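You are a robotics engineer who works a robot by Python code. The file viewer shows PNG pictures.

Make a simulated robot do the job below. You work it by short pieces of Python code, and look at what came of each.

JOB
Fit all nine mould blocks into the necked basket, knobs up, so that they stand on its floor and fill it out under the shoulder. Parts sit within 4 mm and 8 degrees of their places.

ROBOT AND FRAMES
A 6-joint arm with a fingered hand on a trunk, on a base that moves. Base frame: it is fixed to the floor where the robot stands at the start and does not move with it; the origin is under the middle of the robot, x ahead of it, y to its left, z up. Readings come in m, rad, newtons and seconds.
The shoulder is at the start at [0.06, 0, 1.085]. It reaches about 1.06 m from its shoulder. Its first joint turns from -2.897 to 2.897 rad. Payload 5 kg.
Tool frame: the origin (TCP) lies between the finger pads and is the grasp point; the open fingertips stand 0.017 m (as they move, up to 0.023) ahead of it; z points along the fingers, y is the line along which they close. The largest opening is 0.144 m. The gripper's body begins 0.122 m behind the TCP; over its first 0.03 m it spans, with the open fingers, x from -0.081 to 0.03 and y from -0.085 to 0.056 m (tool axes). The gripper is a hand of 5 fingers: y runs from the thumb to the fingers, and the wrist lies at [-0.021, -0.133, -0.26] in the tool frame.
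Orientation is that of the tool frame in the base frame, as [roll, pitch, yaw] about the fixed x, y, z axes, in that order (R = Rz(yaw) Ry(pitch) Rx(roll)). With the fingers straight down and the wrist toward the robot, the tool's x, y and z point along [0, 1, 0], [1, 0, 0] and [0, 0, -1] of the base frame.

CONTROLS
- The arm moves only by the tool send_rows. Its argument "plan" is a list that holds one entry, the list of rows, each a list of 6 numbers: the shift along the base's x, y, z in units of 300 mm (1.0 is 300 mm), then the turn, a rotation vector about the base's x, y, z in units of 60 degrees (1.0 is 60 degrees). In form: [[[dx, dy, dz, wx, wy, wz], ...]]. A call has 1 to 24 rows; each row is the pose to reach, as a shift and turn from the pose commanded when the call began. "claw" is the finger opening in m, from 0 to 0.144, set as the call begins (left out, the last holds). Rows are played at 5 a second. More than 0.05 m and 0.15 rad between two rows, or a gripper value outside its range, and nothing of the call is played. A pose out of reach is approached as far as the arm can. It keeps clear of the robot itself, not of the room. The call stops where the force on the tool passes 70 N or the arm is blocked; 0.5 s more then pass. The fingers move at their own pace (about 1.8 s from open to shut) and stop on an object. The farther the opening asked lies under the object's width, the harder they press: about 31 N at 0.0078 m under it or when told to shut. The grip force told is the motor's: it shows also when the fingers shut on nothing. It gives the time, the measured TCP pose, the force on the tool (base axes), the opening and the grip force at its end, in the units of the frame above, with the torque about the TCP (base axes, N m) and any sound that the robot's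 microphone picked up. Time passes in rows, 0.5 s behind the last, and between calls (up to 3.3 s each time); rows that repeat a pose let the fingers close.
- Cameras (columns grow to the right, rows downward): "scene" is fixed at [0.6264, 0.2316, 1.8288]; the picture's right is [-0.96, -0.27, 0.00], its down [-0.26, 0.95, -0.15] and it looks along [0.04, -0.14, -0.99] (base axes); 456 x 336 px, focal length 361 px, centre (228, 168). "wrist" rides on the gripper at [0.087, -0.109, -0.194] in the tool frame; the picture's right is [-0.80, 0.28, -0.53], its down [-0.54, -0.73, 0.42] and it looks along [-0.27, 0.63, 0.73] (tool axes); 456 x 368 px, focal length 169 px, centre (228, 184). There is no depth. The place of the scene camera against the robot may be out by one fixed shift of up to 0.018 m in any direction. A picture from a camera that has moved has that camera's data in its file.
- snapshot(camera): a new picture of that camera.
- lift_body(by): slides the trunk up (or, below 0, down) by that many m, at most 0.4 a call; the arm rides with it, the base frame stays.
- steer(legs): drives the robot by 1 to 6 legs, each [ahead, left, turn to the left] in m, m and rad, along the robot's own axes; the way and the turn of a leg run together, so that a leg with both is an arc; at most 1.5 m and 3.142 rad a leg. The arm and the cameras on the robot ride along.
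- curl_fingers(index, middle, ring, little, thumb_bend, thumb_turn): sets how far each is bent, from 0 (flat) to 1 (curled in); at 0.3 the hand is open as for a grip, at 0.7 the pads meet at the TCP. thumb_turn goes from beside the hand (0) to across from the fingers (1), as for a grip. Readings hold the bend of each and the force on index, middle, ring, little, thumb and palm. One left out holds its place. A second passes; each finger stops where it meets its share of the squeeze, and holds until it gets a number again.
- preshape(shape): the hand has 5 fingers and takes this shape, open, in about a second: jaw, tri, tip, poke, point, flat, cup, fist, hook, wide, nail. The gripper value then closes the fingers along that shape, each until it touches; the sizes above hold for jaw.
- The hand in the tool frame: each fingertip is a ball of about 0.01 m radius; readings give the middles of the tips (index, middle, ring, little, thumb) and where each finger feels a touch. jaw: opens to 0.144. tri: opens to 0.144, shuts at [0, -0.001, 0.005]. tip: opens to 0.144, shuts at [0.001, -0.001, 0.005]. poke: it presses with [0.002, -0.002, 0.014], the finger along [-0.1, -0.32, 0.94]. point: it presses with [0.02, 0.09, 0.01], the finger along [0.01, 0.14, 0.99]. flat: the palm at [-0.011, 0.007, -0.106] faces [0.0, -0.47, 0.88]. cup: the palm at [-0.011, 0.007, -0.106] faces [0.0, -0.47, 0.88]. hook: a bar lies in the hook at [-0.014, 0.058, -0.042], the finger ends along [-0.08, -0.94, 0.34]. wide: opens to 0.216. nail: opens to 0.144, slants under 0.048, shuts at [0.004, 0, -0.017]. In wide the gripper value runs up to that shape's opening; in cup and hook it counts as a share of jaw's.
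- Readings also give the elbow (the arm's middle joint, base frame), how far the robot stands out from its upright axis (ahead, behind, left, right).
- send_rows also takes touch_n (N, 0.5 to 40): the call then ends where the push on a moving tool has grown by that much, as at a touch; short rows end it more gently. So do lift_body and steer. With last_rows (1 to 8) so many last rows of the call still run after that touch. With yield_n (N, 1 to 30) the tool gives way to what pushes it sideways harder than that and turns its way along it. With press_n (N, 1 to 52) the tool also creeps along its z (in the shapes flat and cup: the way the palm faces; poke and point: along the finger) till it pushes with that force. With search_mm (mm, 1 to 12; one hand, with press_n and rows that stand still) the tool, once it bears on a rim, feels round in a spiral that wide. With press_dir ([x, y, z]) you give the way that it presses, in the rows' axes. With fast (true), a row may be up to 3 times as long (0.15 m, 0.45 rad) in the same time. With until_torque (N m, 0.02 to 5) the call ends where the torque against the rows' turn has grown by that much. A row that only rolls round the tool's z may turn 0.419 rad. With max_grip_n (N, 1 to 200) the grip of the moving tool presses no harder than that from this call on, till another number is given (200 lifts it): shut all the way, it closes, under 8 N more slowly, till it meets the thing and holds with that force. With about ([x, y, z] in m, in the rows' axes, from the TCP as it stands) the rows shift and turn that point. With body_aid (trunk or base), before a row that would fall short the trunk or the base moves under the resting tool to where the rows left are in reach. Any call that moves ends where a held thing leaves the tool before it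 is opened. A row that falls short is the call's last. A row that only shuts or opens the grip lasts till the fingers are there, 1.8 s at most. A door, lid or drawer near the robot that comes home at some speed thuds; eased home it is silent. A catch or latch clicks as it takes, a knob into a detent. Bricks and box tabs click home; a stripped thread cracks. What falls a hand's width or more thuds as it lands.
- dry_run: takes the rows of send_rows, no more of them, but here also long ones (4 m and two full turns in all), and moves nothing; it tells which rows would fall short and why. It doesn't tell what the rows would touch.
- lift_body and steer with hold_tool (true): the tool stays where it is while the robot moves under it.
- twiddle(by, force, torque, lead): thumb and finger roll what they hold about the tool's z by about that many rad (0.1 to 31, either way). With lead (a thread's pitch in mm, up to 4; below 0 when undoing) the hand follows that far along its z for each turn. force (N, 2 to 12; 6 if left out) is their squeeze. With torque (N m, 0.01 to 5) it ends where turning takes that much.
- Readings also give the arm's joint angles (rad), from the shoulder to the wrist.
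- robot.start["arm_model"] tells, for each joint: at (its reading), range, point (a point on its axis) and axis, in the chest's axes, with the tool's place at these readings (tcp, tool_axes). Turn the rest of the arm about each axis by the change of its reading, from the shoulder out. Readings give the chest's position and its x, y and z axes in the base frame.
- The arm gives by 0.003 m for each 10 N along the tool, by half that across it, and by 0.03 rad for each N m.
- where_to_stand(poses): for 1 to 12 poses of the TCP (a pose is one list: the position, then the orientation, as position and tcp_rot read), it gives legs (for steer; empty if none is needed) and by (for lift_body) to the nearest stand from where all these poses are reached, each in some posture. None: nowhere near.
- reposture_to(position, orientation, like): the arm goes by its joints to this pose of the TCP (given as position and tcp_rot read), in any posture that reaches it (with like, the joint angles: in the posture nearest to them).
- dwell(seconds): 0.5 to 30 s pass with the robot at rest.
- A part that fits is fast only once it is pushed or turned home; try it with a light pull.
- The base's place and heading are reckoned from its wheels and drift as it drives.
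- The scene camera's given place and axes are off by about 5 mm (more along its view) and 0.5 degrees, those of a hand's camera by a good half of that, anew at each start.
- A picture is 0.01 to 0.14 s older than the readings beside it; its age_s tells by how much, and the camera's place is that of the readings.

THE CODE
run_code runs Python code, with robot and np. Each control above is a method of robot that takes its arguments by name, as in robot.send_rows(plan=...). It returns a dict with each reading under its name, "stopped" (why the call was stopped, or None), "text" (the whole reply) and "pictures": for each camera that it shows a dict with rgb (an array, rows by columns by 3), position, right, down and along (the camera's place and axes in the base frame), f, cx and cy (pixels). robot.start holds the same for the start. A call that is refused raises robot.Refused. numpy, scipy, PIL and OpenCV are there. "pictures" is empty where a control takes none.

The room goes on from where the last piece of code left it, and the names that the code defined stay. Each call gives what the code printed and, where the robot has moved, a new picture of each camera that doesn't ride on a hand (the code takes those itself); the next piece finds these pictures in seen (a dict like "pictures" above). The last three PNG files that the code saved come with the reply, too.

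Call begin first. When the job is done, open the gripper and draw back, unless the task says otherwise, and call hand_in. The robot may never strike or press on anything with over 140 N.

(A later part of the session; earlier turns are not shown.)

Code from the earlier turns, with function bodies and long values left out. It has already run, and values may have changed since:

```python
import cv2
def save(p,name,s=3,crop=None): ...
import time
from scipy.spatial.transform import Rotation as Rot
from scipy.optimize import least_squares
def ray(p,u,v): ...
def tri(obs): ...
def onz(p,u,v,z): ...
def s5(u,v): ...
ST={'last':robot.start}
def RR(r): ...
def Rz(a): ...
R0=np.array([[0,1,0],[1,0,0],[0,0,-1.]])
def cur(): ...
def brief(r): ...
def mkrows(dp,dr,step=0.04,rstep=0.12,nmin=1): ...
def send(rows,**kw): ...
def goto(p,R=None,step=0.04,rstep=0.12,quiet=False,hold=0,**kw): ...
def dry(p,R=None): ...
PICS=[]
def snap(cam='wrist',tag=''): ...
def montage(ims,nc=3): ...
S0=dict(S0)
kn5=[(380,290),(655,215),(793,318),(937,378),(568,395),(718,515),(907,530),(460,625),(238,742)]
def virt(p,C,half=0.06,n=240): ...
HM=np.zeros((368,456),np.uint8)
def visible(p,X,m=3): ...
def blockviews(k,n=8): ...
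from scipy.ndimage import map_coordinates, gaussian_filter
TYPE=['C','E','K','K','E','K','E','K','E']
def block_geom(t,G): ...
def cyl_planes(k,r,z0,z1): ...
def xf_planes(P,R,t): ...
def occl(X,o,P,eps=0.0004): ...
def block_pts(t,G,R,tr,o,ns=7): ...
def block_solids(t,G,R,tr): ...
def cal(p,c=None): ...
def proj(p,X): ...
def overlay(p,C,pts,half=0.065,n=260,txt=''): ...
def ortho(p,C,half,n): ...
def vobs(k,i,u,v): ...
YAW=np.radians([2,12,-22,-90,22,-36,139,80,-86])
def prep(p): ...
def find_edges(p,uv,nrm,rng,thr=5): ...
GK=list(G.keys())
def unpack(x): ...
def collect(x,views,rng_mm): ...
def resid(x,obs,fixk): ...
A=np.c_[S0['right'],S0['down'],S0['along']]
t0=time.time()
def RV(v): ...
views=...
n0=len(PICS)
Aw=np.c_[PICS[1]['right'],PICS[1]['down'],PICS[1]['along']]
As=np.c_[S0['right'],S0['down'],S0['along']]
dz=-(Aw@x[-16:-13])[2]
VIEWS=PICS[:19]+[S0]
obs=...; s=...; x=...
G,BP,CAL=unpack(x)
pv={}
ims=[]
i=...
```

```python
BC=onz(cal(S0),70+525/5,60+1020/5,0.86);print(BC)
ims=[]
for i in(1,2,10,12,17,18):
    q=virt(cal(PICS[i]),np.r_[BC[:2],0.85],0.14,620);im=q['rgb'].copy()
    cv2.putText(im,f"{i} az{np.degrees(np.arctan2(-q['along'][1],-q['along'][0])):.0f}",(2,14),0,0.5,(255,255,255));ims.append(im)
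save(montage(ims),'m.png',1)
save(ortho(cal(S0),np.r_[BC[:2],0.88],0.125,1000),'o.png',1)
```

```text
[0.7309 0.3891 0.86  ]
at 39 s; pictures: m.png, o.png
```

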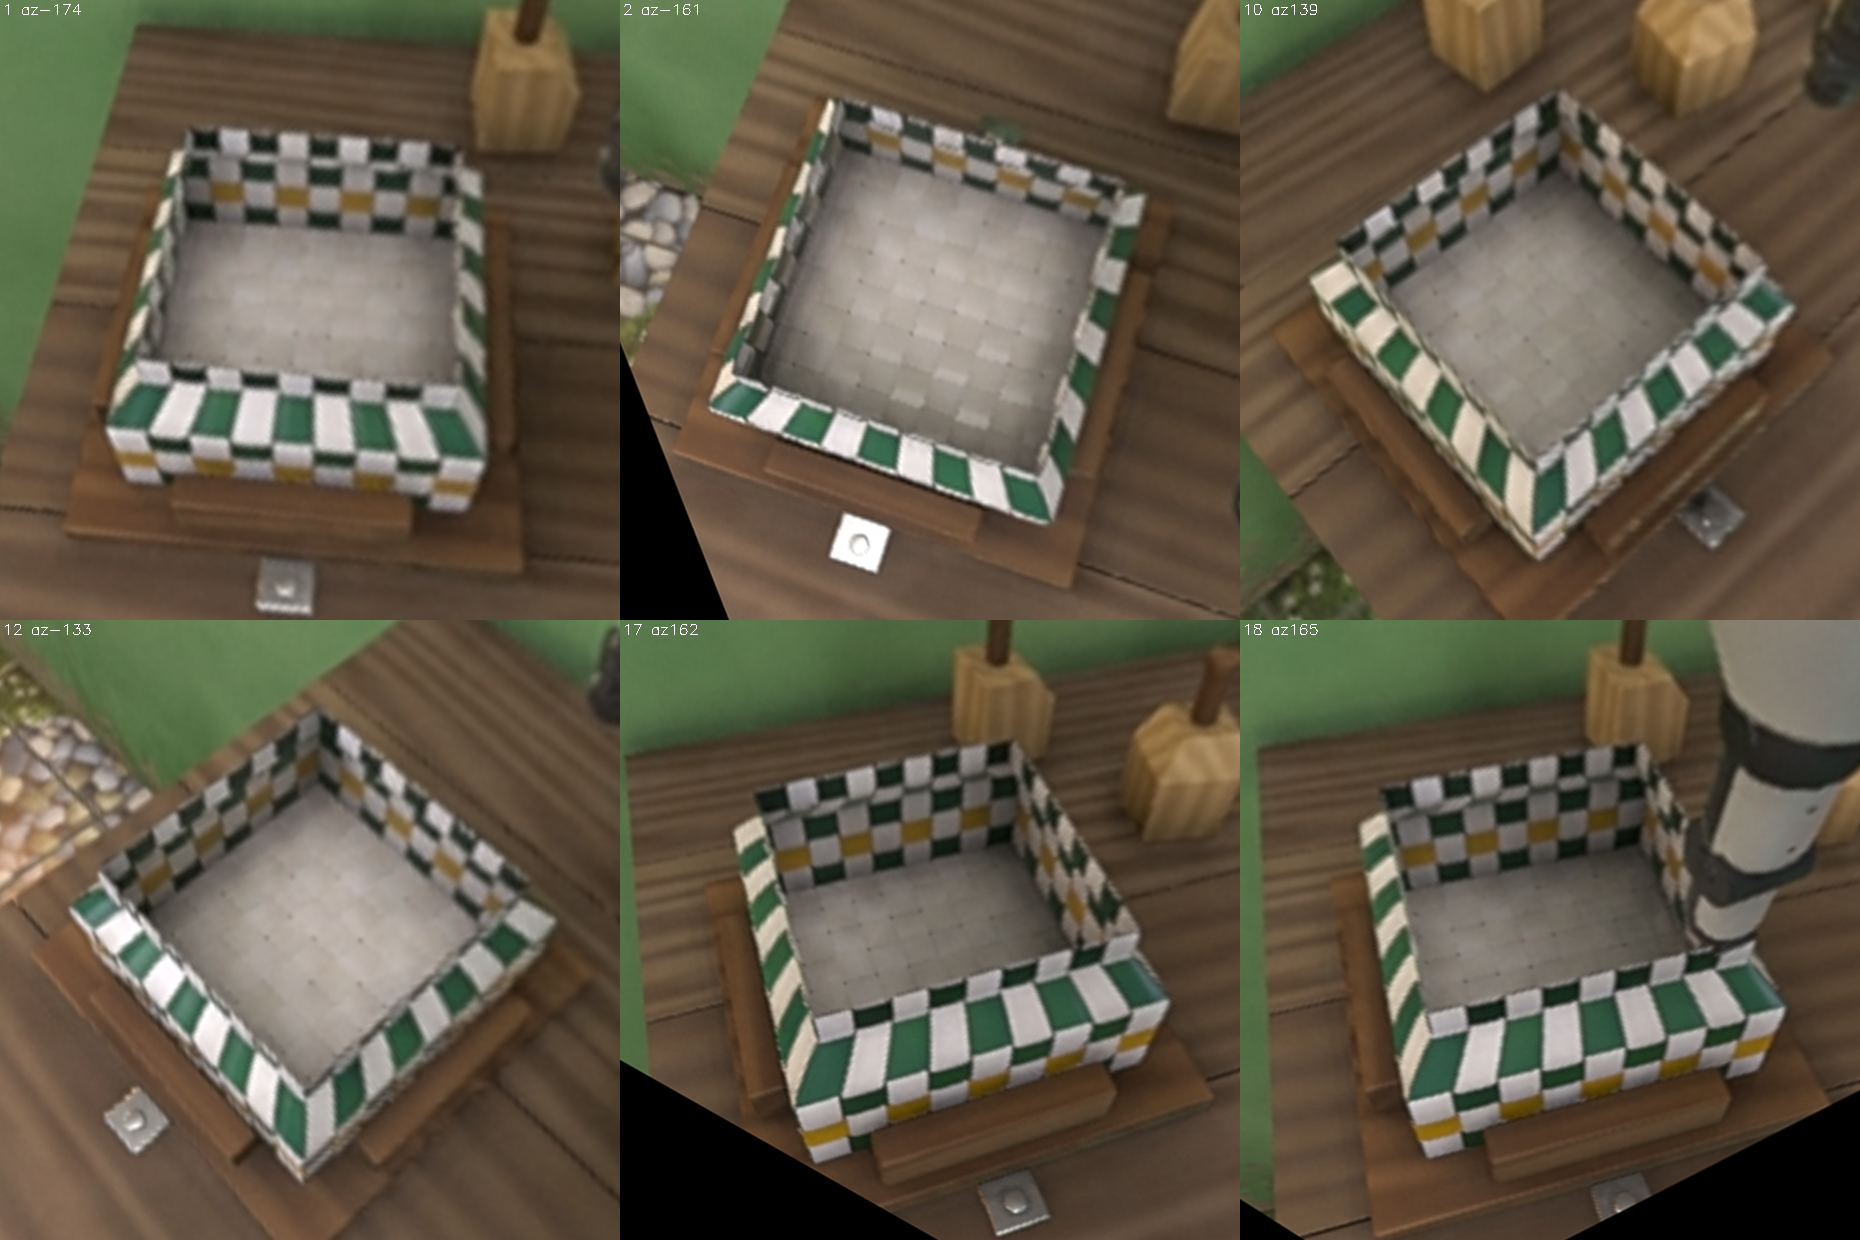

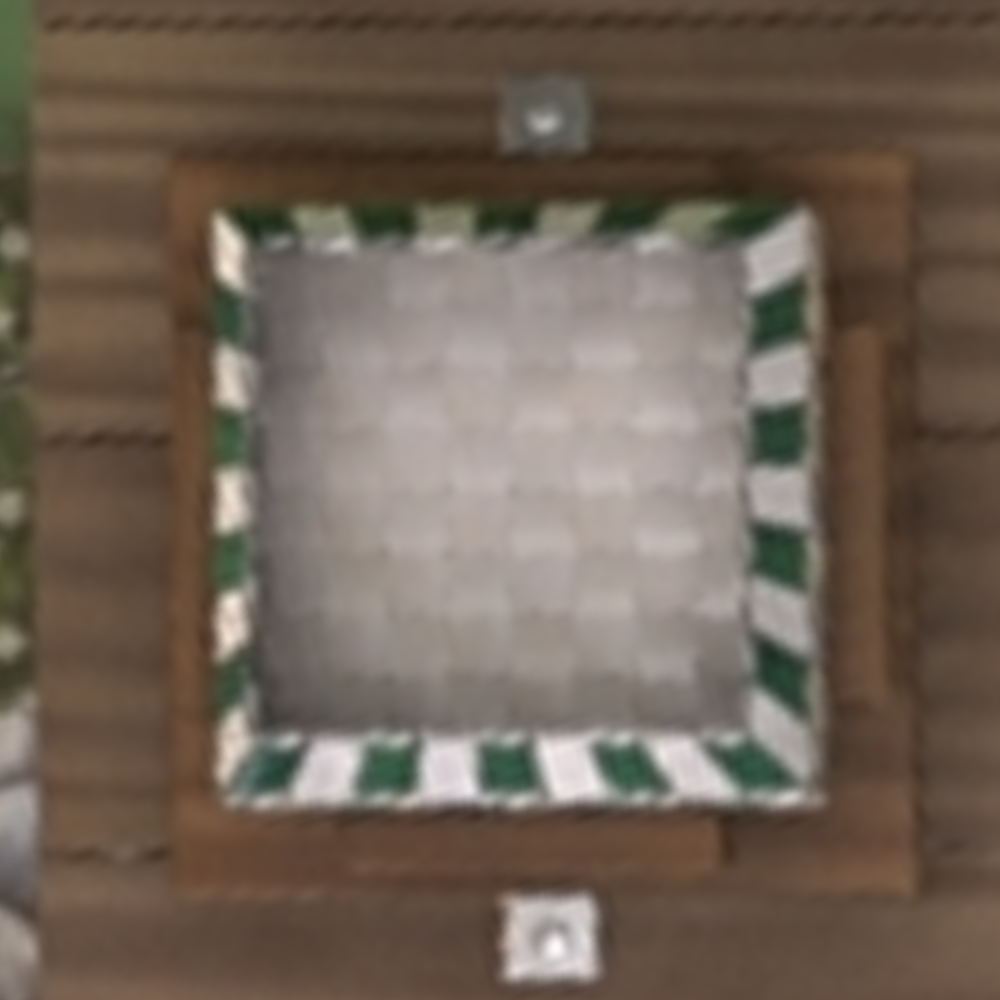

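```python
VQ={i:virt(cal(PICS[i]),np.r_[BC[:2],0.85],0.14,620) for i in(1,2,10,12,17,18)}
def T(name,*o): 
    X,r=tri([(VQ[i],u%620,v%620) for i,u,v in o]);print(name,X,np.abs(r).max());return X
T('neck ++',(1,187,128),(2,835,99),(10,1338,242),(12,315,708),(17,756,790),(18,1381,787))
T('neck +-',(1,464,149),(2,1123,182),(10,1561,90),(12,529,882),(17,1016,740),(18,1645,745))
T('neck -+',(1,136,361),(10,1535,460),(12,98,873),(17,814,1016),(18,1427,1011))
T('neck --',(1,452,387),(10,1767,267),(12,304,1087),(17,1138,932))
T('sh -+',(1,107,428),(2,709,406),(10,1535,540),(12,70,909),(17,797,1107),(18,1408,1102))
T('sh --',(1,486,460),(2,1051,522),(10,1796,308),(12,304,1161),(17,1169,1001),(18,1785,1008))
T('sh ++',(1,170,155),(10,1310,272),(17,733,831),(18,1358,826))
T('bot -+',(1,128,482),(17,814,1162),(18,1427,1157))
T('board --',(1,524,556),(2,1072,584),(17,1213,1092))
T('floor ++',(10,1345,335),(12,322,783)) 
T('floor +-',(10,1559,175),(17,1012,850),(18,1640,843))
```

```text
neck ++ [0.7905 0.4498 0.8991] 4.2
neck +- [0.7939 0.3273 0.8955] 6.0
neck -+ [0.671  0.4483 0.8975] 2.0
neck -- [0.671  0.3294 0.898 ] 4.3
sh -+ [0.6571 0.4622 0.865 ] 3.8
sh -- [0.6581 0.3136 0.864 ] 4.0
sh ++ [0.8051 0.4638 0.8665] 8.2
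bot -+ [0.6555 0.462  0.8164] 2.0
board -- [0.6374 0.2889 0.8133] 6.2
floor ++ [0.8047 0.4621 0.8148] 5.0
floor +- [0.8055 0.3158 0.8116] 5.1
at 39 s; pictures: none, as the robot has not moved
```

```python
goto([0.62,0.22,1.03],R0)
def call(name,**kw):
    r=getattr(robot,name)(**kw);ST['last']=r;return r
def claw(g,n=3,**kw):
    return send([[0]*6]*n,claw=g,**kw)
ims=[]
for sh in('tip','tri','nail'):
    call('preshape',shape=sh)
    for g in(0.04,0.025,0.015):
        r=claw(g,6);print(sh,g,r['finger_gap'],r['bend'],np.array(r['fingertips']).round(4).tolist())
    p=snap(tag=sh);ims.append(cv2.resize(p['rgb'][130:300,150:320],None,fx=3.5,fy=3.5,interpolation=cv2.INTER_CUBIC))
save(np.hstack(ims),'m.png',1)
```

```text
t=40.8 pos [0.6173 0.2205 1.0353] rot [ 3.14  -0.004  1.57 ] F [0.8, 0.4, 0.4] T [-0.04, 0.05, 0.02] gap 0.1438 gf 0.0 ff [0.0, 0.1, 0.1, 0.0, 0.1, 0.1] stop None
tip 0.04 0.0368 [0.58, 0.93, 0.95, 0.96, 0.59, 1.0] [[-0.0007, 0.0297, 0.0066], [-0.0122, -0.0058, -0.0673], [-0.0351, -0.0107, -0.0768], [-0.0524, -0.0119, -0.0876], [0.0004, -0.0301, 0.0042]]
tip 0.025 0.022 [0.62, 0.93, 0.95, 0.96, 0.64, 1.0] [[0.0007, 0.022, 0.007], [-0.0122, -0.0058, -0.0673], [-0.0351, -0.0107, -0.0768], [-0.0508, -0.0113, -0.087], [0.0002, -0.024, 0.004]]
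tip 0.015 0.0118 [0.65, 0.93, 0.95, 0.96, 0.67, 1.0] [[0.0008, 0.0171, 0.0061], [-0.0119, -0.0049, -0.0658], [-0.0351, -0.0107, -0.0768], [-0.0521, -0.0117, -0.0871], [0.0005, -0.0176, 0.004]]
tri 0.04 0.0401 [0.59, 0.59, 0.95, 0.96, 0.59, 1.0] [[0.013, 0.0304, 0.0062], [-0.0119, 0.029, 0.0047], [-0.0358, -0.0105, -0.08], [-0.0523, -0.0102, -0.0875], [0.0003, -0.0313, 0.0033]]
tri 0.025 0.0243 [0.63, 0.63, 0.95, 0.96, 0.63, 1.0] [[0.0117, 0.0216, 0.0059], [-0.0123, 0.0217, 0.0059], [-0.0348, -0.011, -0.0789], [-0.0523, -0.0102, -0.0875], [-0.0001, -0.0244, 0.0037]]
tri 0.015 0.0124 [0.66, 0.66, 0.95, 0.96, 0.67, 1.0] [[0.0115, 0.0172, 0.0064], [-0.0122, 0.0171, 0.0058], [-0.0346, -0.0098, -0.0793], [-0.0523, -0.0102, -0.0875], [0.0002, -0.0192, 0.0054]]
nail 0.04 0.0402 [0.7, 0.93, 0.95, 0.96, 0.48, 1.0] [[0.0025, 0.0297, -0.017], [-0.013, -0.0056, -0.0666], [-0.0346, -0.0098, -0.0793], [-0.0523, -0.0102, -0.0875], [0.0027, -0.0305, -0.0181]]
nail 0.025 0.0262 [0.72, 0.93, 0.95, 0.96, 0.48, 1.0] [[0.0033, 0.0227, -0.0163], [-0.0127, -0.0052, -0.066], [-0.0346, -0.0098, -0.0793], [-0.051, -0.01, -0.088], [0.003, -0.024, -0.0171]]
nail 0.015 0.0146 [0.73, 0.93, 0.95, 0.96, 0.51, 1.0] [[0.004, 0.0184, -0.0168], [-0.0117, -0.0049, -0.0667], [-0.0359, -0.0097, -0.0786], [-0.0523, -0.0118, -0.0882], [0.0023, -0.0191, -0.0172]]
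at 63 s; pictures: scene, m.png
```

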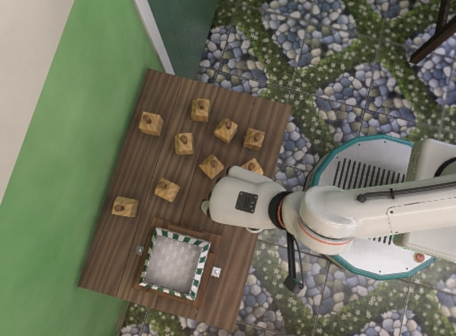

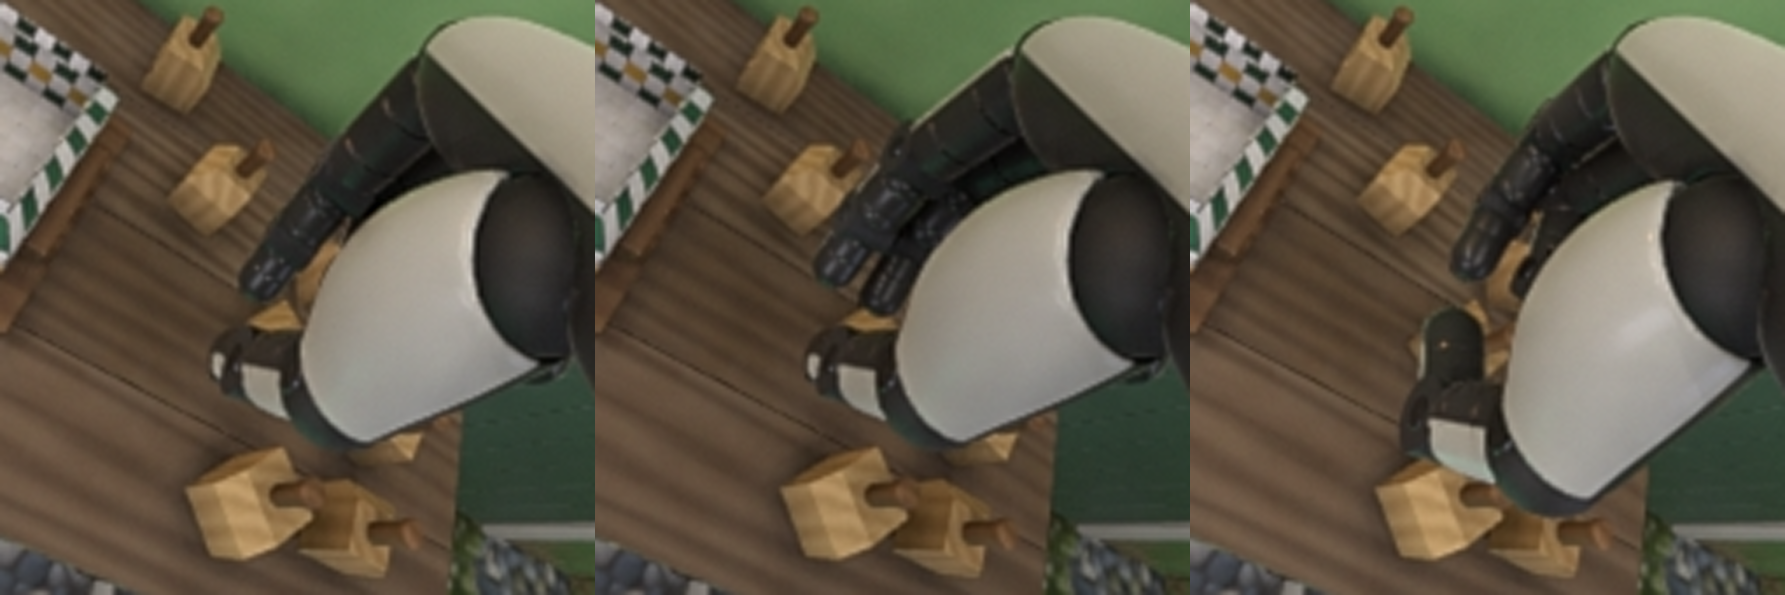

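```python
BK=dict(x=0.7313,y=0.3885,yaw=0.0,n=0.0605,z1=0.898,z2=0.885,w=0.0745,z3=0.865,wi=0.0735,zf=0.8145)
BKK=list(BK)
def sq(h,z,ns=15,lim=0.85):
    s=np.linspace(-lim,lim,ns)*h;X=[];D=[];N=[]
    for i in range(4):
        R=Rz(i*np.pi/2);X.append(np.c_[0*s+h,s,0*s+z]@R.T);D.append(np.tile(R[:,1],(ns,1)));N.append(np.tile(R[:,0],(ns,1)))
    return np.vstack(X),np.vstack(D),np.vstack(N)
def basket_pts(B,o,ns=25):
    R=Rz(B['yaw']);t=np.array([B['x'],B['y'],0]);ol=R.T@(o-t)
    Xs=[];Ds=[];V=[];L=[]
    for li,(h,z) in enumerate([(B['n'],B['z1']),(B['n'],B['z2']),(B['w'],B['z3']),(B['wi'],B['zf'])]):
        X,D,N=sq(h,z,ns);d=ol-X;dn=(d*N).sum(1)
        if li==0:v=np.ones(len(X),bool)
        elif li==1:v=abs(dn)/d[:,2]>0.3;v&=dn>0
        elif li==2:v=dn/d[:,2]>-0.25
        else:
            v=dn<0
            for zz in(B['z1'],B['z2']):
                Y=X+d*((zz-z)/d[:,2])[:,None];v&=abs(Y[:,:2]).max(1)<B['n']-0.004
        Xs.append(X);Ds.append(D);V.append(v);L.append(np.full(len(X),li))
    return np.vstack(Xs)@R.T+t,np.vstack(Ds)@R.T,np.concatenate(V),np.concatenate(L)
def measure(p,q,X,D,rng_mm,thr=5):
    uv=proj(q,X);t=proj(q,X+D/np.linalg.norm(D,axis=1)[:,None]*1e-3)-uv
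    t/=np.linalg.norm(t,axis=1)[:,None];nr=np.c_[-t[:,1],t[:,0]]
    z=np.mean((X-q['position'])@q['along']);rng=max(1.25,np.round(rng_mm*1e-3*q['f']/z*4)/4)
    off,good,b=find_edges(p,uv,nr,rng,thr)
    return good,(uv+nr*off[:,None])[good],nr[good],np.clip(b[good]/25,0.3,1)
def fit_basket(views,B,free=None,rngs=(3,2.5,2)):
    free=free or BKK;xb=np.array([B[k] for k in free]);mk=lambda xb:{**B,**dict(zip(free,xb))}
    for rng in rngs:
        obs=[]
        for p in views:
            q=cal(p);X,D,v,L=basket_pts(mk(xb),q['position']);v&=visible(q,X)
            if v.sum()<15:continue
            idx=np.where(v)[0];g,uv,nr,wt=measure(p,q,X[idx],D[idx],rng,12);obs.append((q,idx[g],uv,nr,wt))
        f=lambda xb:np.concatenate([((proj(q,basket_pts(mk(xb),q['position'])[0][idx])-uv)*nr).sum(1)*wt for q,idx,uv,nr,wt in obs])
        s=least_squares(f,xb,loss='soft_l1',f_scale=0.4,x_scale='jac',max_nfev=8);xb=s.x
    return mk(xb),np.median(abs(s.fun)),len(s.fun)
BK,e,n=fit_basket(PICS[:19]+[S0],BK);print({k:round(float(v),4) for k,v in BK.items()},e,n)
for i in(0,1,2,10,11,12,17,18):
    b,e,n=fit_basket([PICS[i]],BK,['x','y','yaw'],(2,2));print(i,np.round([b['x'],b['y'],np.degrees(b['yaw'])],4),round(e,2),n)
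b,e,n=fit_basket([S0],BK,['x','y','yaw'],(2,2));print('S',np.round([b['x'],b['y'],np.degrees(b['yaw'])],4),round(e,2),n)
ims=[]
for i in(1,2,10,12,17,18):
    q=cal(PICS[i]);X,D,v,L=basket_pts(BK,q['position']);ims.append(overlay(q,np.r_[BC[:2],0.86],X[v],0.12,620,str(i)))
save(montage(ims),'m.png',1)
```

```text
{'x': 0.7323, 'y': 0.3884, 'yaw': 0.0046, 'n': 0.0612, 'z1': 0.8966, 'z2': 0.8824, 'w': 0.0751, 'z3': 0.8653, 'wi': 0.0755, 'zf': 0.8126} 0.35877319099141797 2028
0 [0.732  0.3896 0.2285] 0.34 219
1 [0.7318 0.3885 0.3056] 0.38 178
2 [0.732  0.3879 0.1306] 0.31 158
10 [0.7327 0.3884 0.4416] 0.29 176
11 [0.7321 0.3884 0.4974] 0.26 109
12 [0.7328 0.3893 0.2753] 0.26 183
17 [0.7322 0.3885 0.2086] 0.36 184
18 [0.732  0.3883 0.289 ] 0.22 143
S [0.7328 0.3882 0.3789] 0.3 170
at 63 s; pictures: m.png
```

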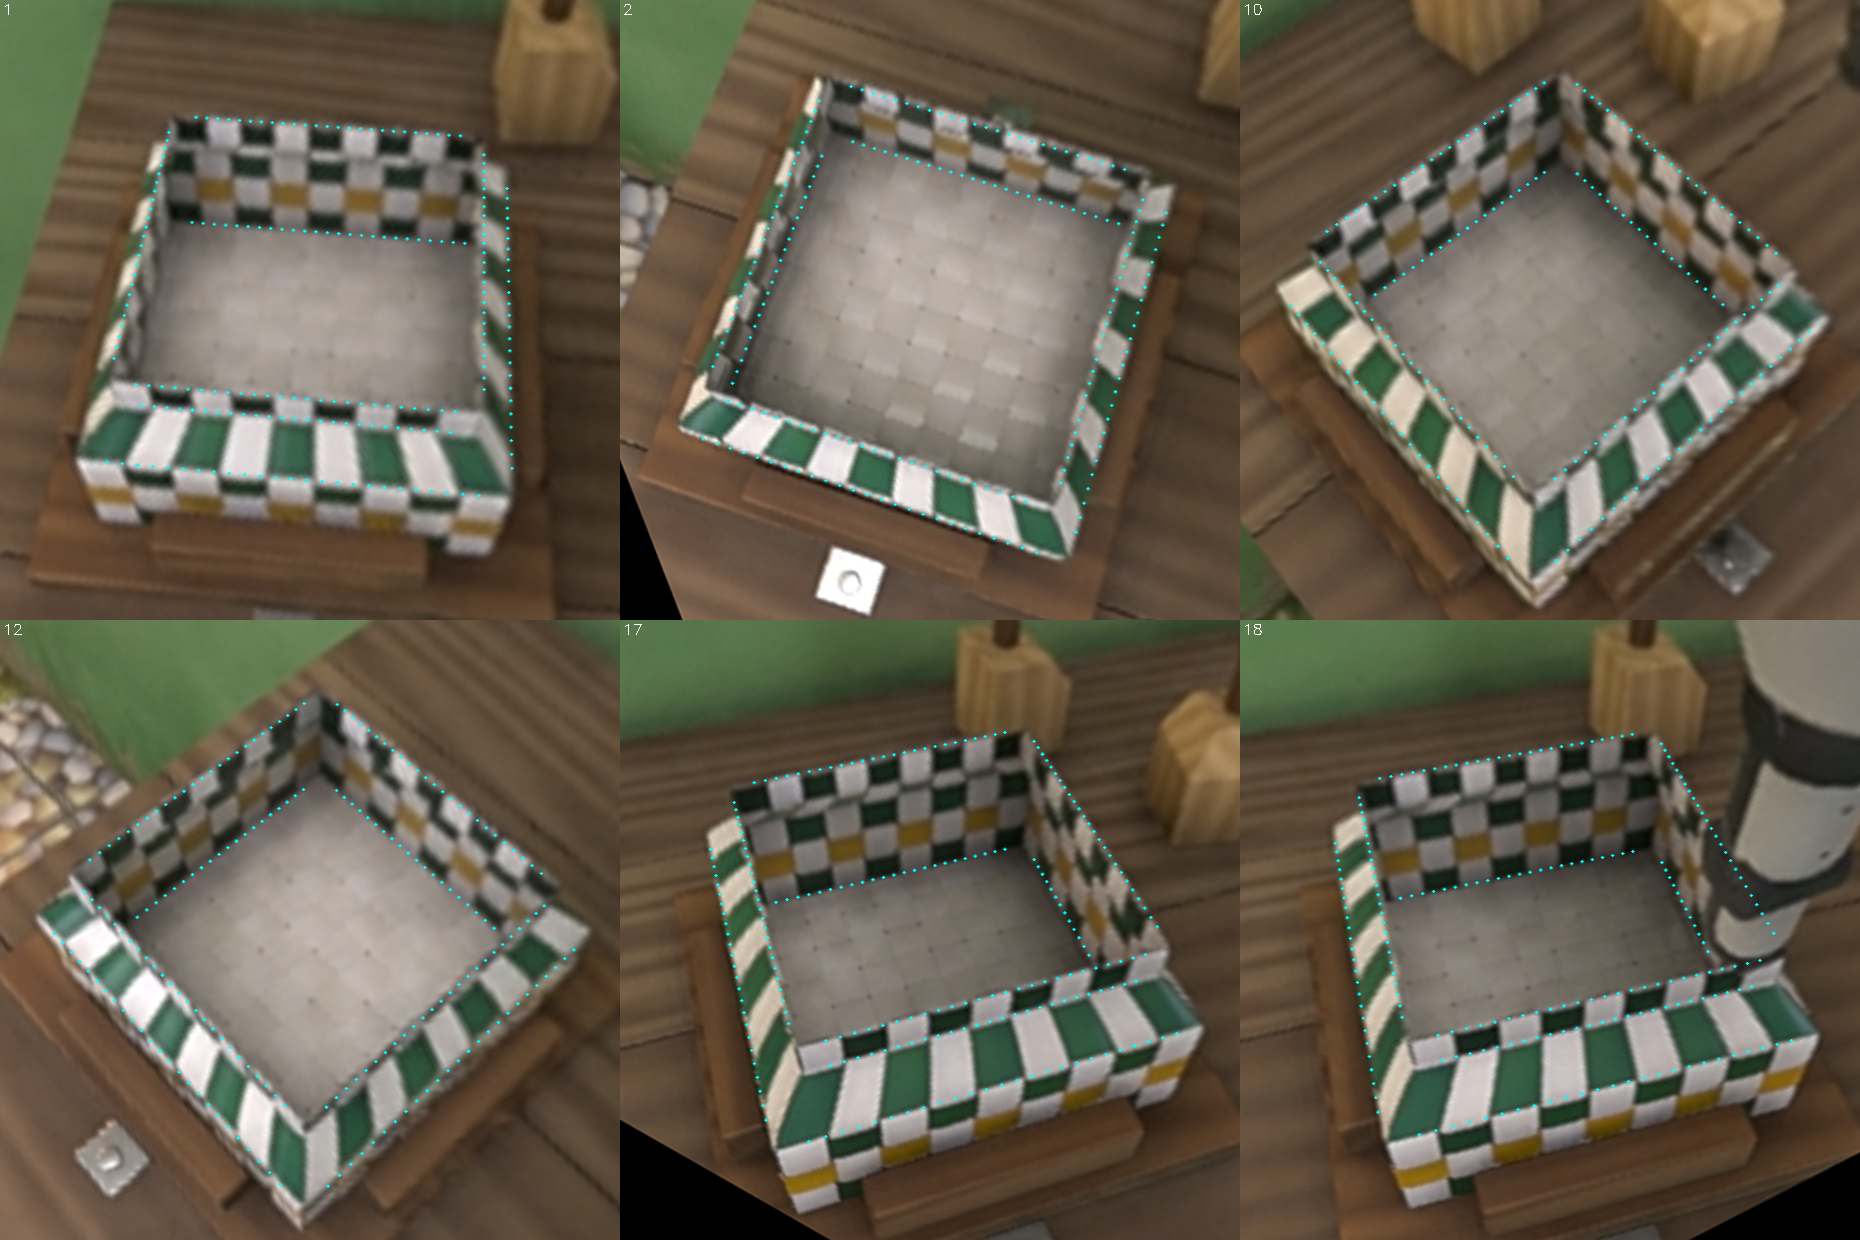

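```python
def perr(p,R):
    p0,Rc=cur();return np.array(p)-p0,Rot.from_matrix(R@Rc.T).as_rotvec()
def settle(p,R,tol=0.0005,rtol=0.004,n=4,quiet=False,**kw):
    for i in range(n):
        dp,dr=perr(p,R)
        if np.linalg.norm(dp)<tol and np.linalg.norm(dr)<rtol:break
        g=0.8
        rows=mkrows(dp*g,dr*g,0.004,0.03);r=send(rows+[rows[-1]],**kw)
        if r['stopped']:print('STOP',r['stopped']);break
    dp,dr=perr(p,R)
    if not quiet:print('settle',i,'err mm',(dp*1e3).round(2),'mrad',(dr*1e3).round(1))
def knob_xy(k): return BP[k,:2]+Rz(BP[k,2])[:2,:2]@block_geom(TYPE[k],G)[2]
def tips():
    p,R=cur();return np.array(ST['last']['fingertips'])@R.T+p
ZK=G['zt']+G['H']+G['hk'];print(ZK)
k=2;a=BP[k,2]-BK['yaw'];Rg=Rz(a)@R0
pg=np.r_[knob_xy(k),ZK-0.015+0.006]-Rg@[0,0.002,0]
call('preshape',shape='tri');claw(0.04,5)
goto(pg+[0,0,0.07],Rg)
goto(pg+[0,0,0.032],Rg,step=0.015);settle(pg+[0,0,0.032],Rg)
print(tips())
p=snap();q=cal(p)
X,_=block_pts(TYPE[k],G,Rz(BP[k,2]),np.r_[BP[k,:2],G['zt']],q['position'])
save(overlay(q,np.r_[knob_xy(k),0.89],np.r_[X,tips()],0.08,700),'m.png',1)
```

```text
0.9040120941700092
t=69.5 pos [ 0.6936 -0.003   0.9604] rot [3.139 0.004 1.255] F [0.9, 0.2, -0.4] T [-0.02, -0.01, -0.03] gap 0.038 gf 0.0 ff [0.0, 0.0, 0.0, 0.0, 0.0, 0.0] stop None
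t=70.6 pos [ 0.6946 -0.0012  0.9298] rot [-3.138 -0.003  1.247] F [0.3, 0.3, -0.3] T [0.01, -0.05, 0.0] gap 0.038 gf 0.0 ff [0.0, 0.1, 0.0, 0.0, 0.1, 0.0] stop None
settle 3 err mm [-0.74  0.99 -0.39] mrad [ 5.8 -4.6 -4.6]
[[ 0.7255 -0.0011  0.9214]
 [ 0.7185 -0.0252  0.9226]
 [ 0.6734 -0.0326  1.0076]
 [ 0.6665 -0.049   1.016 ]
 [ 0.6628  0.0065  0.9245]]
at 73 s; pictures: scene, m.png
```

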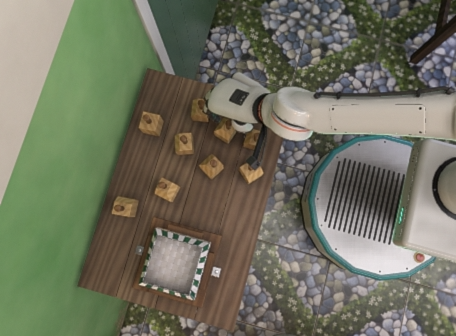

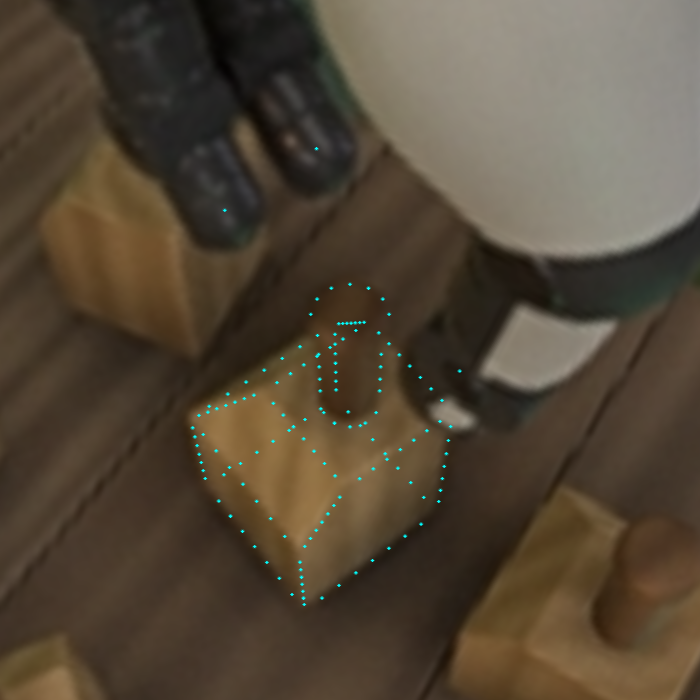

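```python
pa,Ra=cur()
def rel():
    p,R=cur();return np.r_[(p-pa)*1e3,Rot.from_matrix(R@Ra.T).as_rotvec()*1e3].round(1)
def step(dp=(0,0,0),dr=(0,0,0),n=1,hold=1,**kw):
    dp=np.array(dp,float);dr=np.array(dr,float)
    rows=[list(np.r_[dp*(i/n)/0.3,dr*(i/n)/(np.pi/3)]) for i in range(1,n+1)]
    return send(rows+[rows[-1]]*hold,**kw)
for d in[(0,0,0)]*2+[(0,.001,0)]*3+[(0,-.001,0)]*3+[(0,0,0)]+[(.001,0,0)]*3+[(-.001,0,0)]*3+[(0,0,.001)]*3+[(0,0,-.001)]*3:
    step(d);print(d,rel(),np.array(ST['last']['joint angles']),ST['last']['chest position'])
```

```text
(0, 0, 0) [-0.1  0.  -0.2  0.   0.   0. ] [-0.038  0.326  0.     1.901 -0.737  0.426  0.771] [0.001, -0.0003, 1.0839]
(0, 0, 0) [-0.1  0.  -0.2  2.2  0.3 -1. ] [-0.038  0.326  0.     1.901 -0.738  0.426  0.771] [0.001, -0.0003, 1.0839]
(0, 0.001, 0) [-0.1  0.  -0.2  2.2  0.3 -1. ] [-0.038  0.326  0.     1.901 -0.738  0.426  0.771] [0.001, -0.0003, 1.0839]
(0, 0.001, 0) [-1.3  1.1  0.7  1.6  1.6  2. ] [-0.04   0.325  0.     1.902 -0.742  0.428  0.777] [0.001, -0.0003, 1.0839]
(0, 0.001, 0) [-1.7  2.7 -1.2 -1.   0.3 -2. ] [-0.044  0.325  0.     1.902 -0.744  0.429  0.782] [0.001, -0.0003, 1.0839]
(0, -0.001, 0) [-0.9  1.2 -0.8 -0.3  2.2  1. ] [-0.042  0.326  0.     1.901 -0.74   0.428  0.777] [0.001, -0.0003, 1.0839]
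(0, -0.001, 0) [-1.5  0.5 -1.3  0.3  1.  -2. ] [-0.038  0.325  0.     1.902 -0.74   0.426  0.775] [0.0009, -0.0004, 1.0839]
(0, -0.001, 0) [-1.9 -0.1 -1.3  0.3  1.  -2. ] [-0.037  0.326  0.     1.902 -0.737  0.426  0.771] [0.001, -0.0004, 1.0839]
(0, 0, 0) [-1.8 -0.1 -1.3  0.3  1.  -2. ] [-0.037  0.326  0.     1.902 -0.737  0.426  0.771] [0.001, -0.0003, 1.0839]
(0.001, 0, 0) [ 0.4  0.2 -1.5 -0.6  1.3 -0. ] [-0.038  0.328  0.     1.897 -0.737  0.428  0.77 ] [0.001, -0.0003, 1.0839]
(0.001, 0, 0) [ 0.6  0.4 -1.5 -0.3 -1.   0. ] [-0.038  0.33   0.     1.897 -0.737  0.428  0.771] [0.001, -0.0003, 1.0839]
(0.001, 0, 0) [ 2.4  1.1  0.  -1.   0.3  1. ] [-0.038  0.333  0.     1.888 -0.731  0.431  0.763] [0.001, -0.0003, 1.0839]
(-0.001, 0, 0) [ 0.4  0.6 -1.1 -0.3 -1.  -1. ] [-0.038  0.33   0.     1.894 -0.735  0.429  0.768] [0.0009, -0.0003, 1.0839]
(-0.001, 0, 0) [-0.5 -0.4 -0.9 -0.   0.  -1. ] [-0.038  0.328  0.     1.897 -0.735  0.428  0.77 ] [0.001, -0.0003, 1.0839]
(-0.001, 0, 0) [-1.8 -0.2 -1.  -0.   0.  -1. ] [-0.038  0.326  0.     1.901 -0.737  0.426  0.771] [0.0009, -0.0003, 1.0839]
(0, 0, 0.001) [-2.5 -0.5  0.2 -0.   0.  -1. ] [-0.038  0.323  0.     1.902 -0.735  0.428  0.768] [0.0009, -0.0003, 1.0839]
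(0, 0, 0.001) [-1.2 -0.6  1.6 -0.   0.  -1. ] [-0.037  0.323  0.     1.901 -0.73   0.429  0.761] [0.001, -0.0004, 1.0839]
(0, 0, 0.001) [-0.5 -0.5  1.7  1.3  0.6 -0. ] [-0.038  0.321  0.     1.899 -0.73   0.433  0.761] [0.0009, -0.0003, 1.0839]
(0, 0, -0.001) [-0.7 -1.   1.1 -0.3  2.2 -1. ] [-0.037  0.323  0.     1.899 -0.73   0.431  0.759] [0.001, -0.0003, 1.0839]
(0, 0, -0.001) [-0.4 -0.5  1.8 -0.3  2.2 -1. ] [-0.037  0.325  0.     1.899 -0.731  0.429  0.764] [0.001, -0.0003, 1.0839]
(0, 0, -0.001) [-0.2  0.2 -1.6 -0.3  2.2 -1. ] [-0.037  0.326  0.     1.899 -0.735  0.428  0.768] [0.001, -0.0003, 1.0839]
at 84 s; pictures: scene
```

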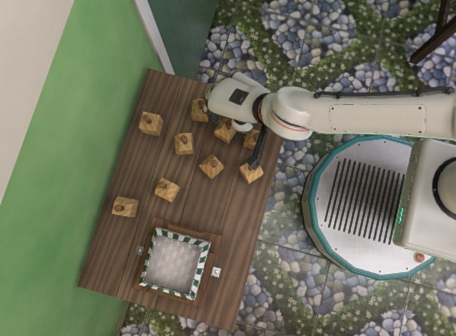

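```python
def mk_mask(p,extra=3):
    M=np.zeros((368,456),np.uint8)
    cv2.fillPoly(M,[np.array([(266,140),(283,131),(307,135),(456,203),(456,368),(437,368),(410,337),(367,313),(330,270),(308,243),(280,252),(258,262),(240,260),(228,250),(232,222),(245,195)],np.int32)],1)
    q=cal(p);tp,tR=p['tp'],p['tR'];T=np.array(p['tips'])
    def caps(A,B,r):
        for s in np.linspace(0,1,12):
            X=tp+tR@(A*(1-s)+B*s);uv=proj(q,X);z=(X-q['position'])@q['along']
            cv2.circle(M,(int(uv[0]),int(uv[1])),int(q['f']*r/z*1.1+extra),1,-1)
    for i,kx in enumerate((0.012,-0.012,-0.035,-0.055)):
        if T[i,2]>-0.04:
            mid=(T[i]+[kx,0.04,-0.09])/2+[0,0.008,0]
            caps(T[i],mid,0.0105);caps(mid,np.array([kx,0.04,-0.09]),0.012)
    caps(T[4],np.array([0.003,-0.045,-0.07]),0.013)
    if T[4,1]<-0.045: M|=HM
    return M
def snap(cam='wrist',tag=''):
    p=robot.snapshot(camera=cam)['pictures'][cam];p=dict(p);p['cam']=cam;p['tag']=tag;p['tp'],p['tR']=cur();p['tips']=np.array(ST['last']['fingertips'])
    if cam=='wrist':p['mask']=mk_mask(p)
    PICS.append(p);return p
# block states: pose (R,t)
BL={k:(Rz(BP[k,2]),np.r_[BP[k,:2],G['zt']]) for k in range(9)}
def basket_occl(X,o,B=None):
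    B=B or BK
    R=Rz(B['yaw']);t=np.array([B['x'],B['y'],0]);Xl=(X-t)@R;ol=R.T@(o-t);d=ol-Xl
    ins=(abs(Xl[:,:2]).max(1)<B['w']+0.001);occ=np.zeros(len(X),bool)
    for zz in(B['z1'],B['z2']):
        s=(zz-Xl[:,2])/d[:,2];Y=Xl+d*s[:,None];occ|=ins&(s>0)&(abs(Y[:,:2]).max(1)>B['n']-0.003)
    P=np.array([(1,0,0,B['w']),(-1,0,0,B['w']),(0,1,0,B['w']),(0,-1,0,B['w']),(0,0,1,B['z1']-0.005),(0,0,-1,-0.8)])
    occ|=~ins&occl(Xl,ol,P)
    return occ
def movecam(q,d):
    # small world-frame motion of the hand about its TCP
    q=dict(q);R=RV(d[3:]);c=q.get('tp',q['position'])
    q['position']=c+d[:3]+R@(q['position']-c)
    for k in('right','down','along'):q[k]=R@q[k]
    if 'tp' in q:q['tp']=c+d[:3];q['tR']=R@q['tR']
    return q
def solids(bl): return [s for k,(R,t) in bl.items() for s in block_solids(TYPE[k],G,R,t)]
def locate(p,use=None,bl=None,basket=True,rngs=(3,2,2),sig=(0.001,0.003)):
    bl=bl or BL;use=list(bl) if use is None else use
    q0=cal(p);d=np.zeros(6);sol=solids(bl)
    for rng in rngs:
        q=movecam(q0,d);o=q['position'];sets=[]
        for k in use:
            X,D=block_pts(TYPE[k],G,*bl[k],o);sets.append((X,D,~basket_occl(X,o),5))
        if basket:
            X,D,v,L=basket_pts(BK,o);sets.append((X,D,v,12))
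        obs=[]
        for X,D,v,thr in sets:
            v=v&visible(q,X)
            if v.sum()<8:continue
            for P in sol:v&=~occl(X,o,P)
            if v.sum()<8:continue
            g,uv,nr,wt=measure(p,q,X[v],D[v],rng,thr);obs.append((X[v][g],uv,nr,wt))
        if not obs:return q0,d,0,0
        X,uv,nr,wt=[np.concatenate(a) for a in zip(*obs)]
        f=lambda d:np.r_[((proj(movecam(q0,d),X)-uv)*nr).sum(1)*wt,d[:3]/sig[0]*0.6,d[3:]/sig[1]*0.6]
        s=least_squares(f,d,loss='soft_l1',f_scale=0.4,x_scale=1e-3,max_nfev=10);d=s.x
    return movecam(q0,d),d,np.median(abs(s.fun)),len(X)
base=None
for d in[(0,0,0)]+[(0,.001,0)]*2+[(0,-.001,0)]*2+[(.001,0,0)]*2+[(-.001,0,0)]*2+[(0,0,.001)]*2+[(0,0,-.001)]*2:
    step(d);p=snap();q,dd,e,n=locate(p)
    print(d,'read',rel(),'seen',np.r_[(q['tp']-pa)*1e3,Rot.from_matrix(q['tR']@Ra.T).as_rotvec()*1e3].round(1),round(e,2),n)
im=p['rgb'].copy();im[p['mask']>0]=im[p['mask']>0]//2+[100,0,0];save(im,'m.png',2)
```

```text
(0, 0, 0) read [-0.2  0.3 -1.6  0.3  1.  -0. ] seen [-0.8  0.5 -2.5  1.7  3.4 -0.3] 0.15 772
(0, 0.001, 0) read [-0.7  1.6 -0.5  0.3  1.  -0. ] seen [ 0.1  0.8  0.  -0.2  1.7  0.3] 0.14 755
(0, 0.001, 0) read [ 0.1  2.5 -2.4  0.   0.  -2. ] seen [ 0.2  2.1 -2.5  0.3  1.6 -0.7] 0.13 758
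(0, -0.001, 0) read [ 0.3  2.  -0.9  0.   0.  -2. ] seen [ 0.9  3.1 -1.1 -0.5  0.5 -2. ] 0.14 757
(0, -0.001, 0) read [-1.4 -0.2 -0.3  0.   0.  -2. ] seen [-1.4 -1.3 -0.1  1.1  1.4 -0.9] 0.16 762
(0.001, 0, 0) read [-0.9 -0.6 -1.5  0.   0.  -2. ] seen [-0.9 -0.7 -1.2  1.1  2.2 -1.5] 0.15 772
(0.001, 0, 0) read [ 0.1  0.6  0.1 -2.2 -0.3  1. ] seen [-0.1  0.3 -1.1 -1.7 -0.2  0.7] 0.14 766
(-0.001, 0, 0) read [-0.5 -0.3 -1.4 -1.6  1.6  1. ] seen [-0.1 -0.1 -2.1 -0.3  3.4  1.8] 0.15 757
(-0.001, 0, 0) read [-2.5  0.4 -0.9 -1.   0.3 -2. ] seen [-2.3 -0.4 -1.7 -1.2  2.9 -2.1] 0.15 762
(0, 0, 0.001) read [-1.4 -0.1  1.7 -1.3 -0.6 -2. ] seen [-0.3 -0.7  1.7  1.3 -0.3 -1.1] 0.14 768
(0, 0, 0.001) read [-0.9 -0.5  2.6 -1.   0.3 -2. ] seen [-1.8 -0.2  1.7  0.7  1.5 -2.1] 0.15 759
(0, 0, -0.001) read [-1.5  0.   0.9 -1.   0.3 -2. ] seen [-2.4  0.2  0.8  1.   1.2 -2.5] 0.14 758
(0, 0, -0.001) read [-1.6 -0.7 -0.4 -1.   0.3 -2. ] seen [-0.6  0.1 -0.6 -0.   1.  -1.7] 0.15 757
at 91 s; pictures: scene, m.png
```

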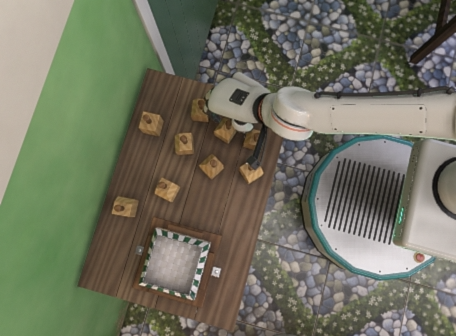

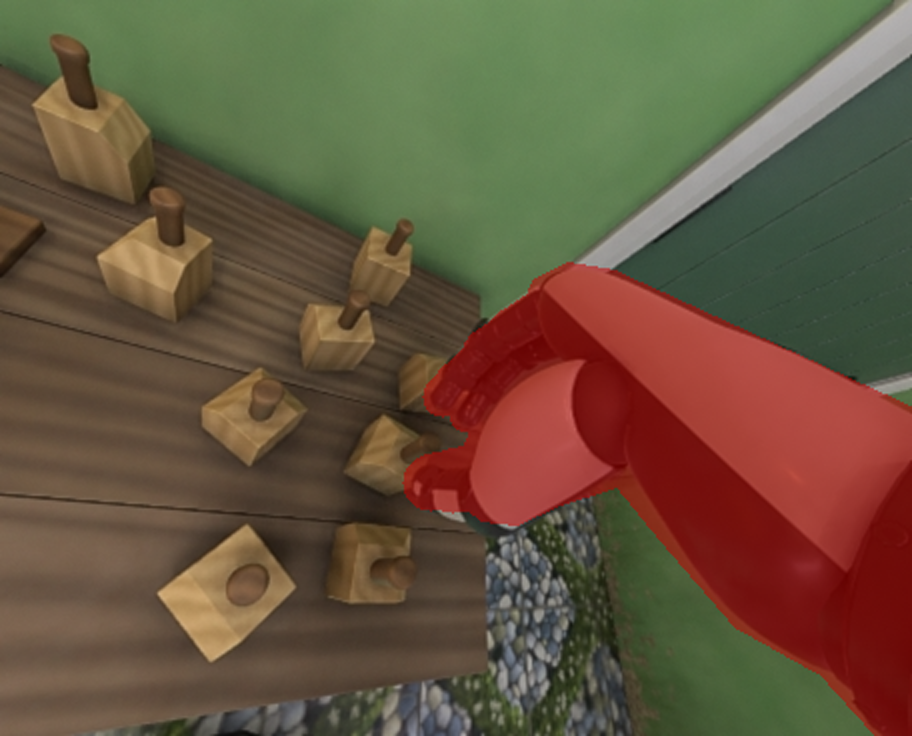

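```python
CMD={'p':pa+np.array([-0.0009,0,-0.0007]),'R':RV([0,0.001,-0.001])@Ra}
def upd(r,gain):
    p,R=np.array(r['position']),RR(r['tcp_rot'])
    CMD['p']=CMD['p']+gain*(p-CMD['p']);CMD['R']=RV(gain*Rot.from_matrix(R@CMD['R'].T).as_rotvec())@CMD['R']
def send(rows,**kw):
    r=robot.send_rows(plan=[[list(map(float,x)) for x in rows]],**kw);ST['last']=r
    if r['stopped'] or 'press_n' in kw or 'yield_n' in kw: upd(r,1.0)
    else:
        l=np.array(rows[-1],float);CMD['p']=CMD['p']+l[:3]*0.3;CMD['R']=RV(l[3:]*np.pi/3)@CMD['R']
        e=np.linalg.norm(np.array(r['position'])-CMD['p'])
        if e>0.005: print('big err',e);upd(r,0.7)
        elif np.linalg.norm(l)>0: upd(r,0.2)
    return r
def goto(p,R=None,step=0.04,rstep=0.12,quiet=False,hold=1,**kw):
    if R is None:R=CMD['R']
    p=np.array(p,float)
    dp=p-CMD['p'];dr=Rot.from_matrix(R@CMD['R'].T).as_rotvec()
    n=int(max(1,np.ceil(np.linalg.norm(dp)/step),np.ceil(np.linalg.norm(dr)/rstep)))
    k=int(np.ceil(n/(23-hold)))
    for j in range(k):
        dp=(p-CMD['p'])/(k-j);dr=Rot.from_matrix(R@CMD['R'].T).as_rotvec()/(k-j)
        rows=mkrows(dp,dr,step,rstep)
        if j==k-1: rows+= [rows[-1]]*hold
        r=send(rows[:24] if len(rows)>24 else rows,**kw)
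        if r['stopped']:break
    if not quiet:brief(r)
    return r
_old_mask=mk_mask
def mk_mask(p,extra=2):
    M=_old_mask(p,extra);cv2.fillPoly(M,[np.array([(215,256),(228,264),(245,270),(262,266),(240,245)],np.int32)],1);cv2.fillPoly(M,[np.array([(232,166),(242,154),(266,138),(260,165)],np.int32)],1);return M
goto(pg,Rg,step=0.006,touch_n=4)
print(pg,tips())
r=claw(0.0,10,max_grip_n=10);print(r['text'])
p=snap();q,dd,e,n=locate(p,use=[0,4,5,6,7,8,3]);print(dd,e,n)
X,_=block_pts(TYPE[k],G,*BL[k],q['position'])
save(overlay(q,np.r_[knob_xy(k),0.87],np.r_[X,tips()],0.07,700),'m.png',1)
```

```text
t=93.0 pos [ 0.6918 -0.0037  0.8947] rot [-3.14  -0.006  1.252] F [0.1, 0.6, -0.1] T [-0.01, -0.02, 0.0] gap 0.038 gf 0.0 ff [0.0, 0.0, 0.0, 0.0, 0.1, 0.0] stop None
[ 0.6928 -0.0024  0.895 ] [[ 0.7238 -0.0015  0.8889]
 [ 0.7167 -0.0256  0.8898]
 [ 0.6711 -0.0338  0.9744]
 [ 0.6642 -0.0502  0.9826]
 [ 0.6612  0.0063  0.8918]]
clock: 96.1
position: [0.6911, -0.0031, 0.8941]
tcp_rot: [3.141, -0.006, 1.252]
ft_force: [0.0, 0.1, -0.5]
mean force: [0.11, -0.1, -0.15]
wrist_torque: [0.04, -0.05, -0.03]
finger_gap: 0.003
grasp_force: 10.4
shape: tri
bend: [0.68, 0.69, 1.0, 1.0, 0.69, 1.0]
finger forces: [5.4, 5.7, 0.0, 0.1, 9.2, 0.0]
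fingertips: [[0.0125, 0.012, 0.0055], [-0.0124, 0.0126, 0.0056], [-0.0348, -0.0075, -0.0933], [-0.0516, -0.0076, -0.0997], [0.0012, -0.0118, 0.004]]
touch: [[0.0058, 0.0079, 0.006], [-0.0056, 0.0082, 0.0051], -, -, [-0.0005, -0.0043, 0.0038]]
joint angles: [-0.033, 0.372, 0.0, 1.927, -0.843, 0.349, 0.932]
elbow: [0.2253, 0.0086, 1.4015]
joints allow a turn about the tool's z of: [2.618, 0.0]
trunk travel left (down, up): [-0.494, 0.096]
robot x, y, heading: [0.0018, 0.001, 0.0]
stands out: [0.758, 0.319, 0.319, 0.319]
chest position: [0.001, -0.0003, 1.0839]
chest axes: [[1.0, 0.0, -0.0012], [0.0, 1.0, -0.0004], [0.0012, 0.0004, 1.0]]
[ 0.0001  0.0001  0.      0.0001  0.0013 -0.    ] 0.15162641443230698 618
at 96 s; pictures: scene, m.png
```

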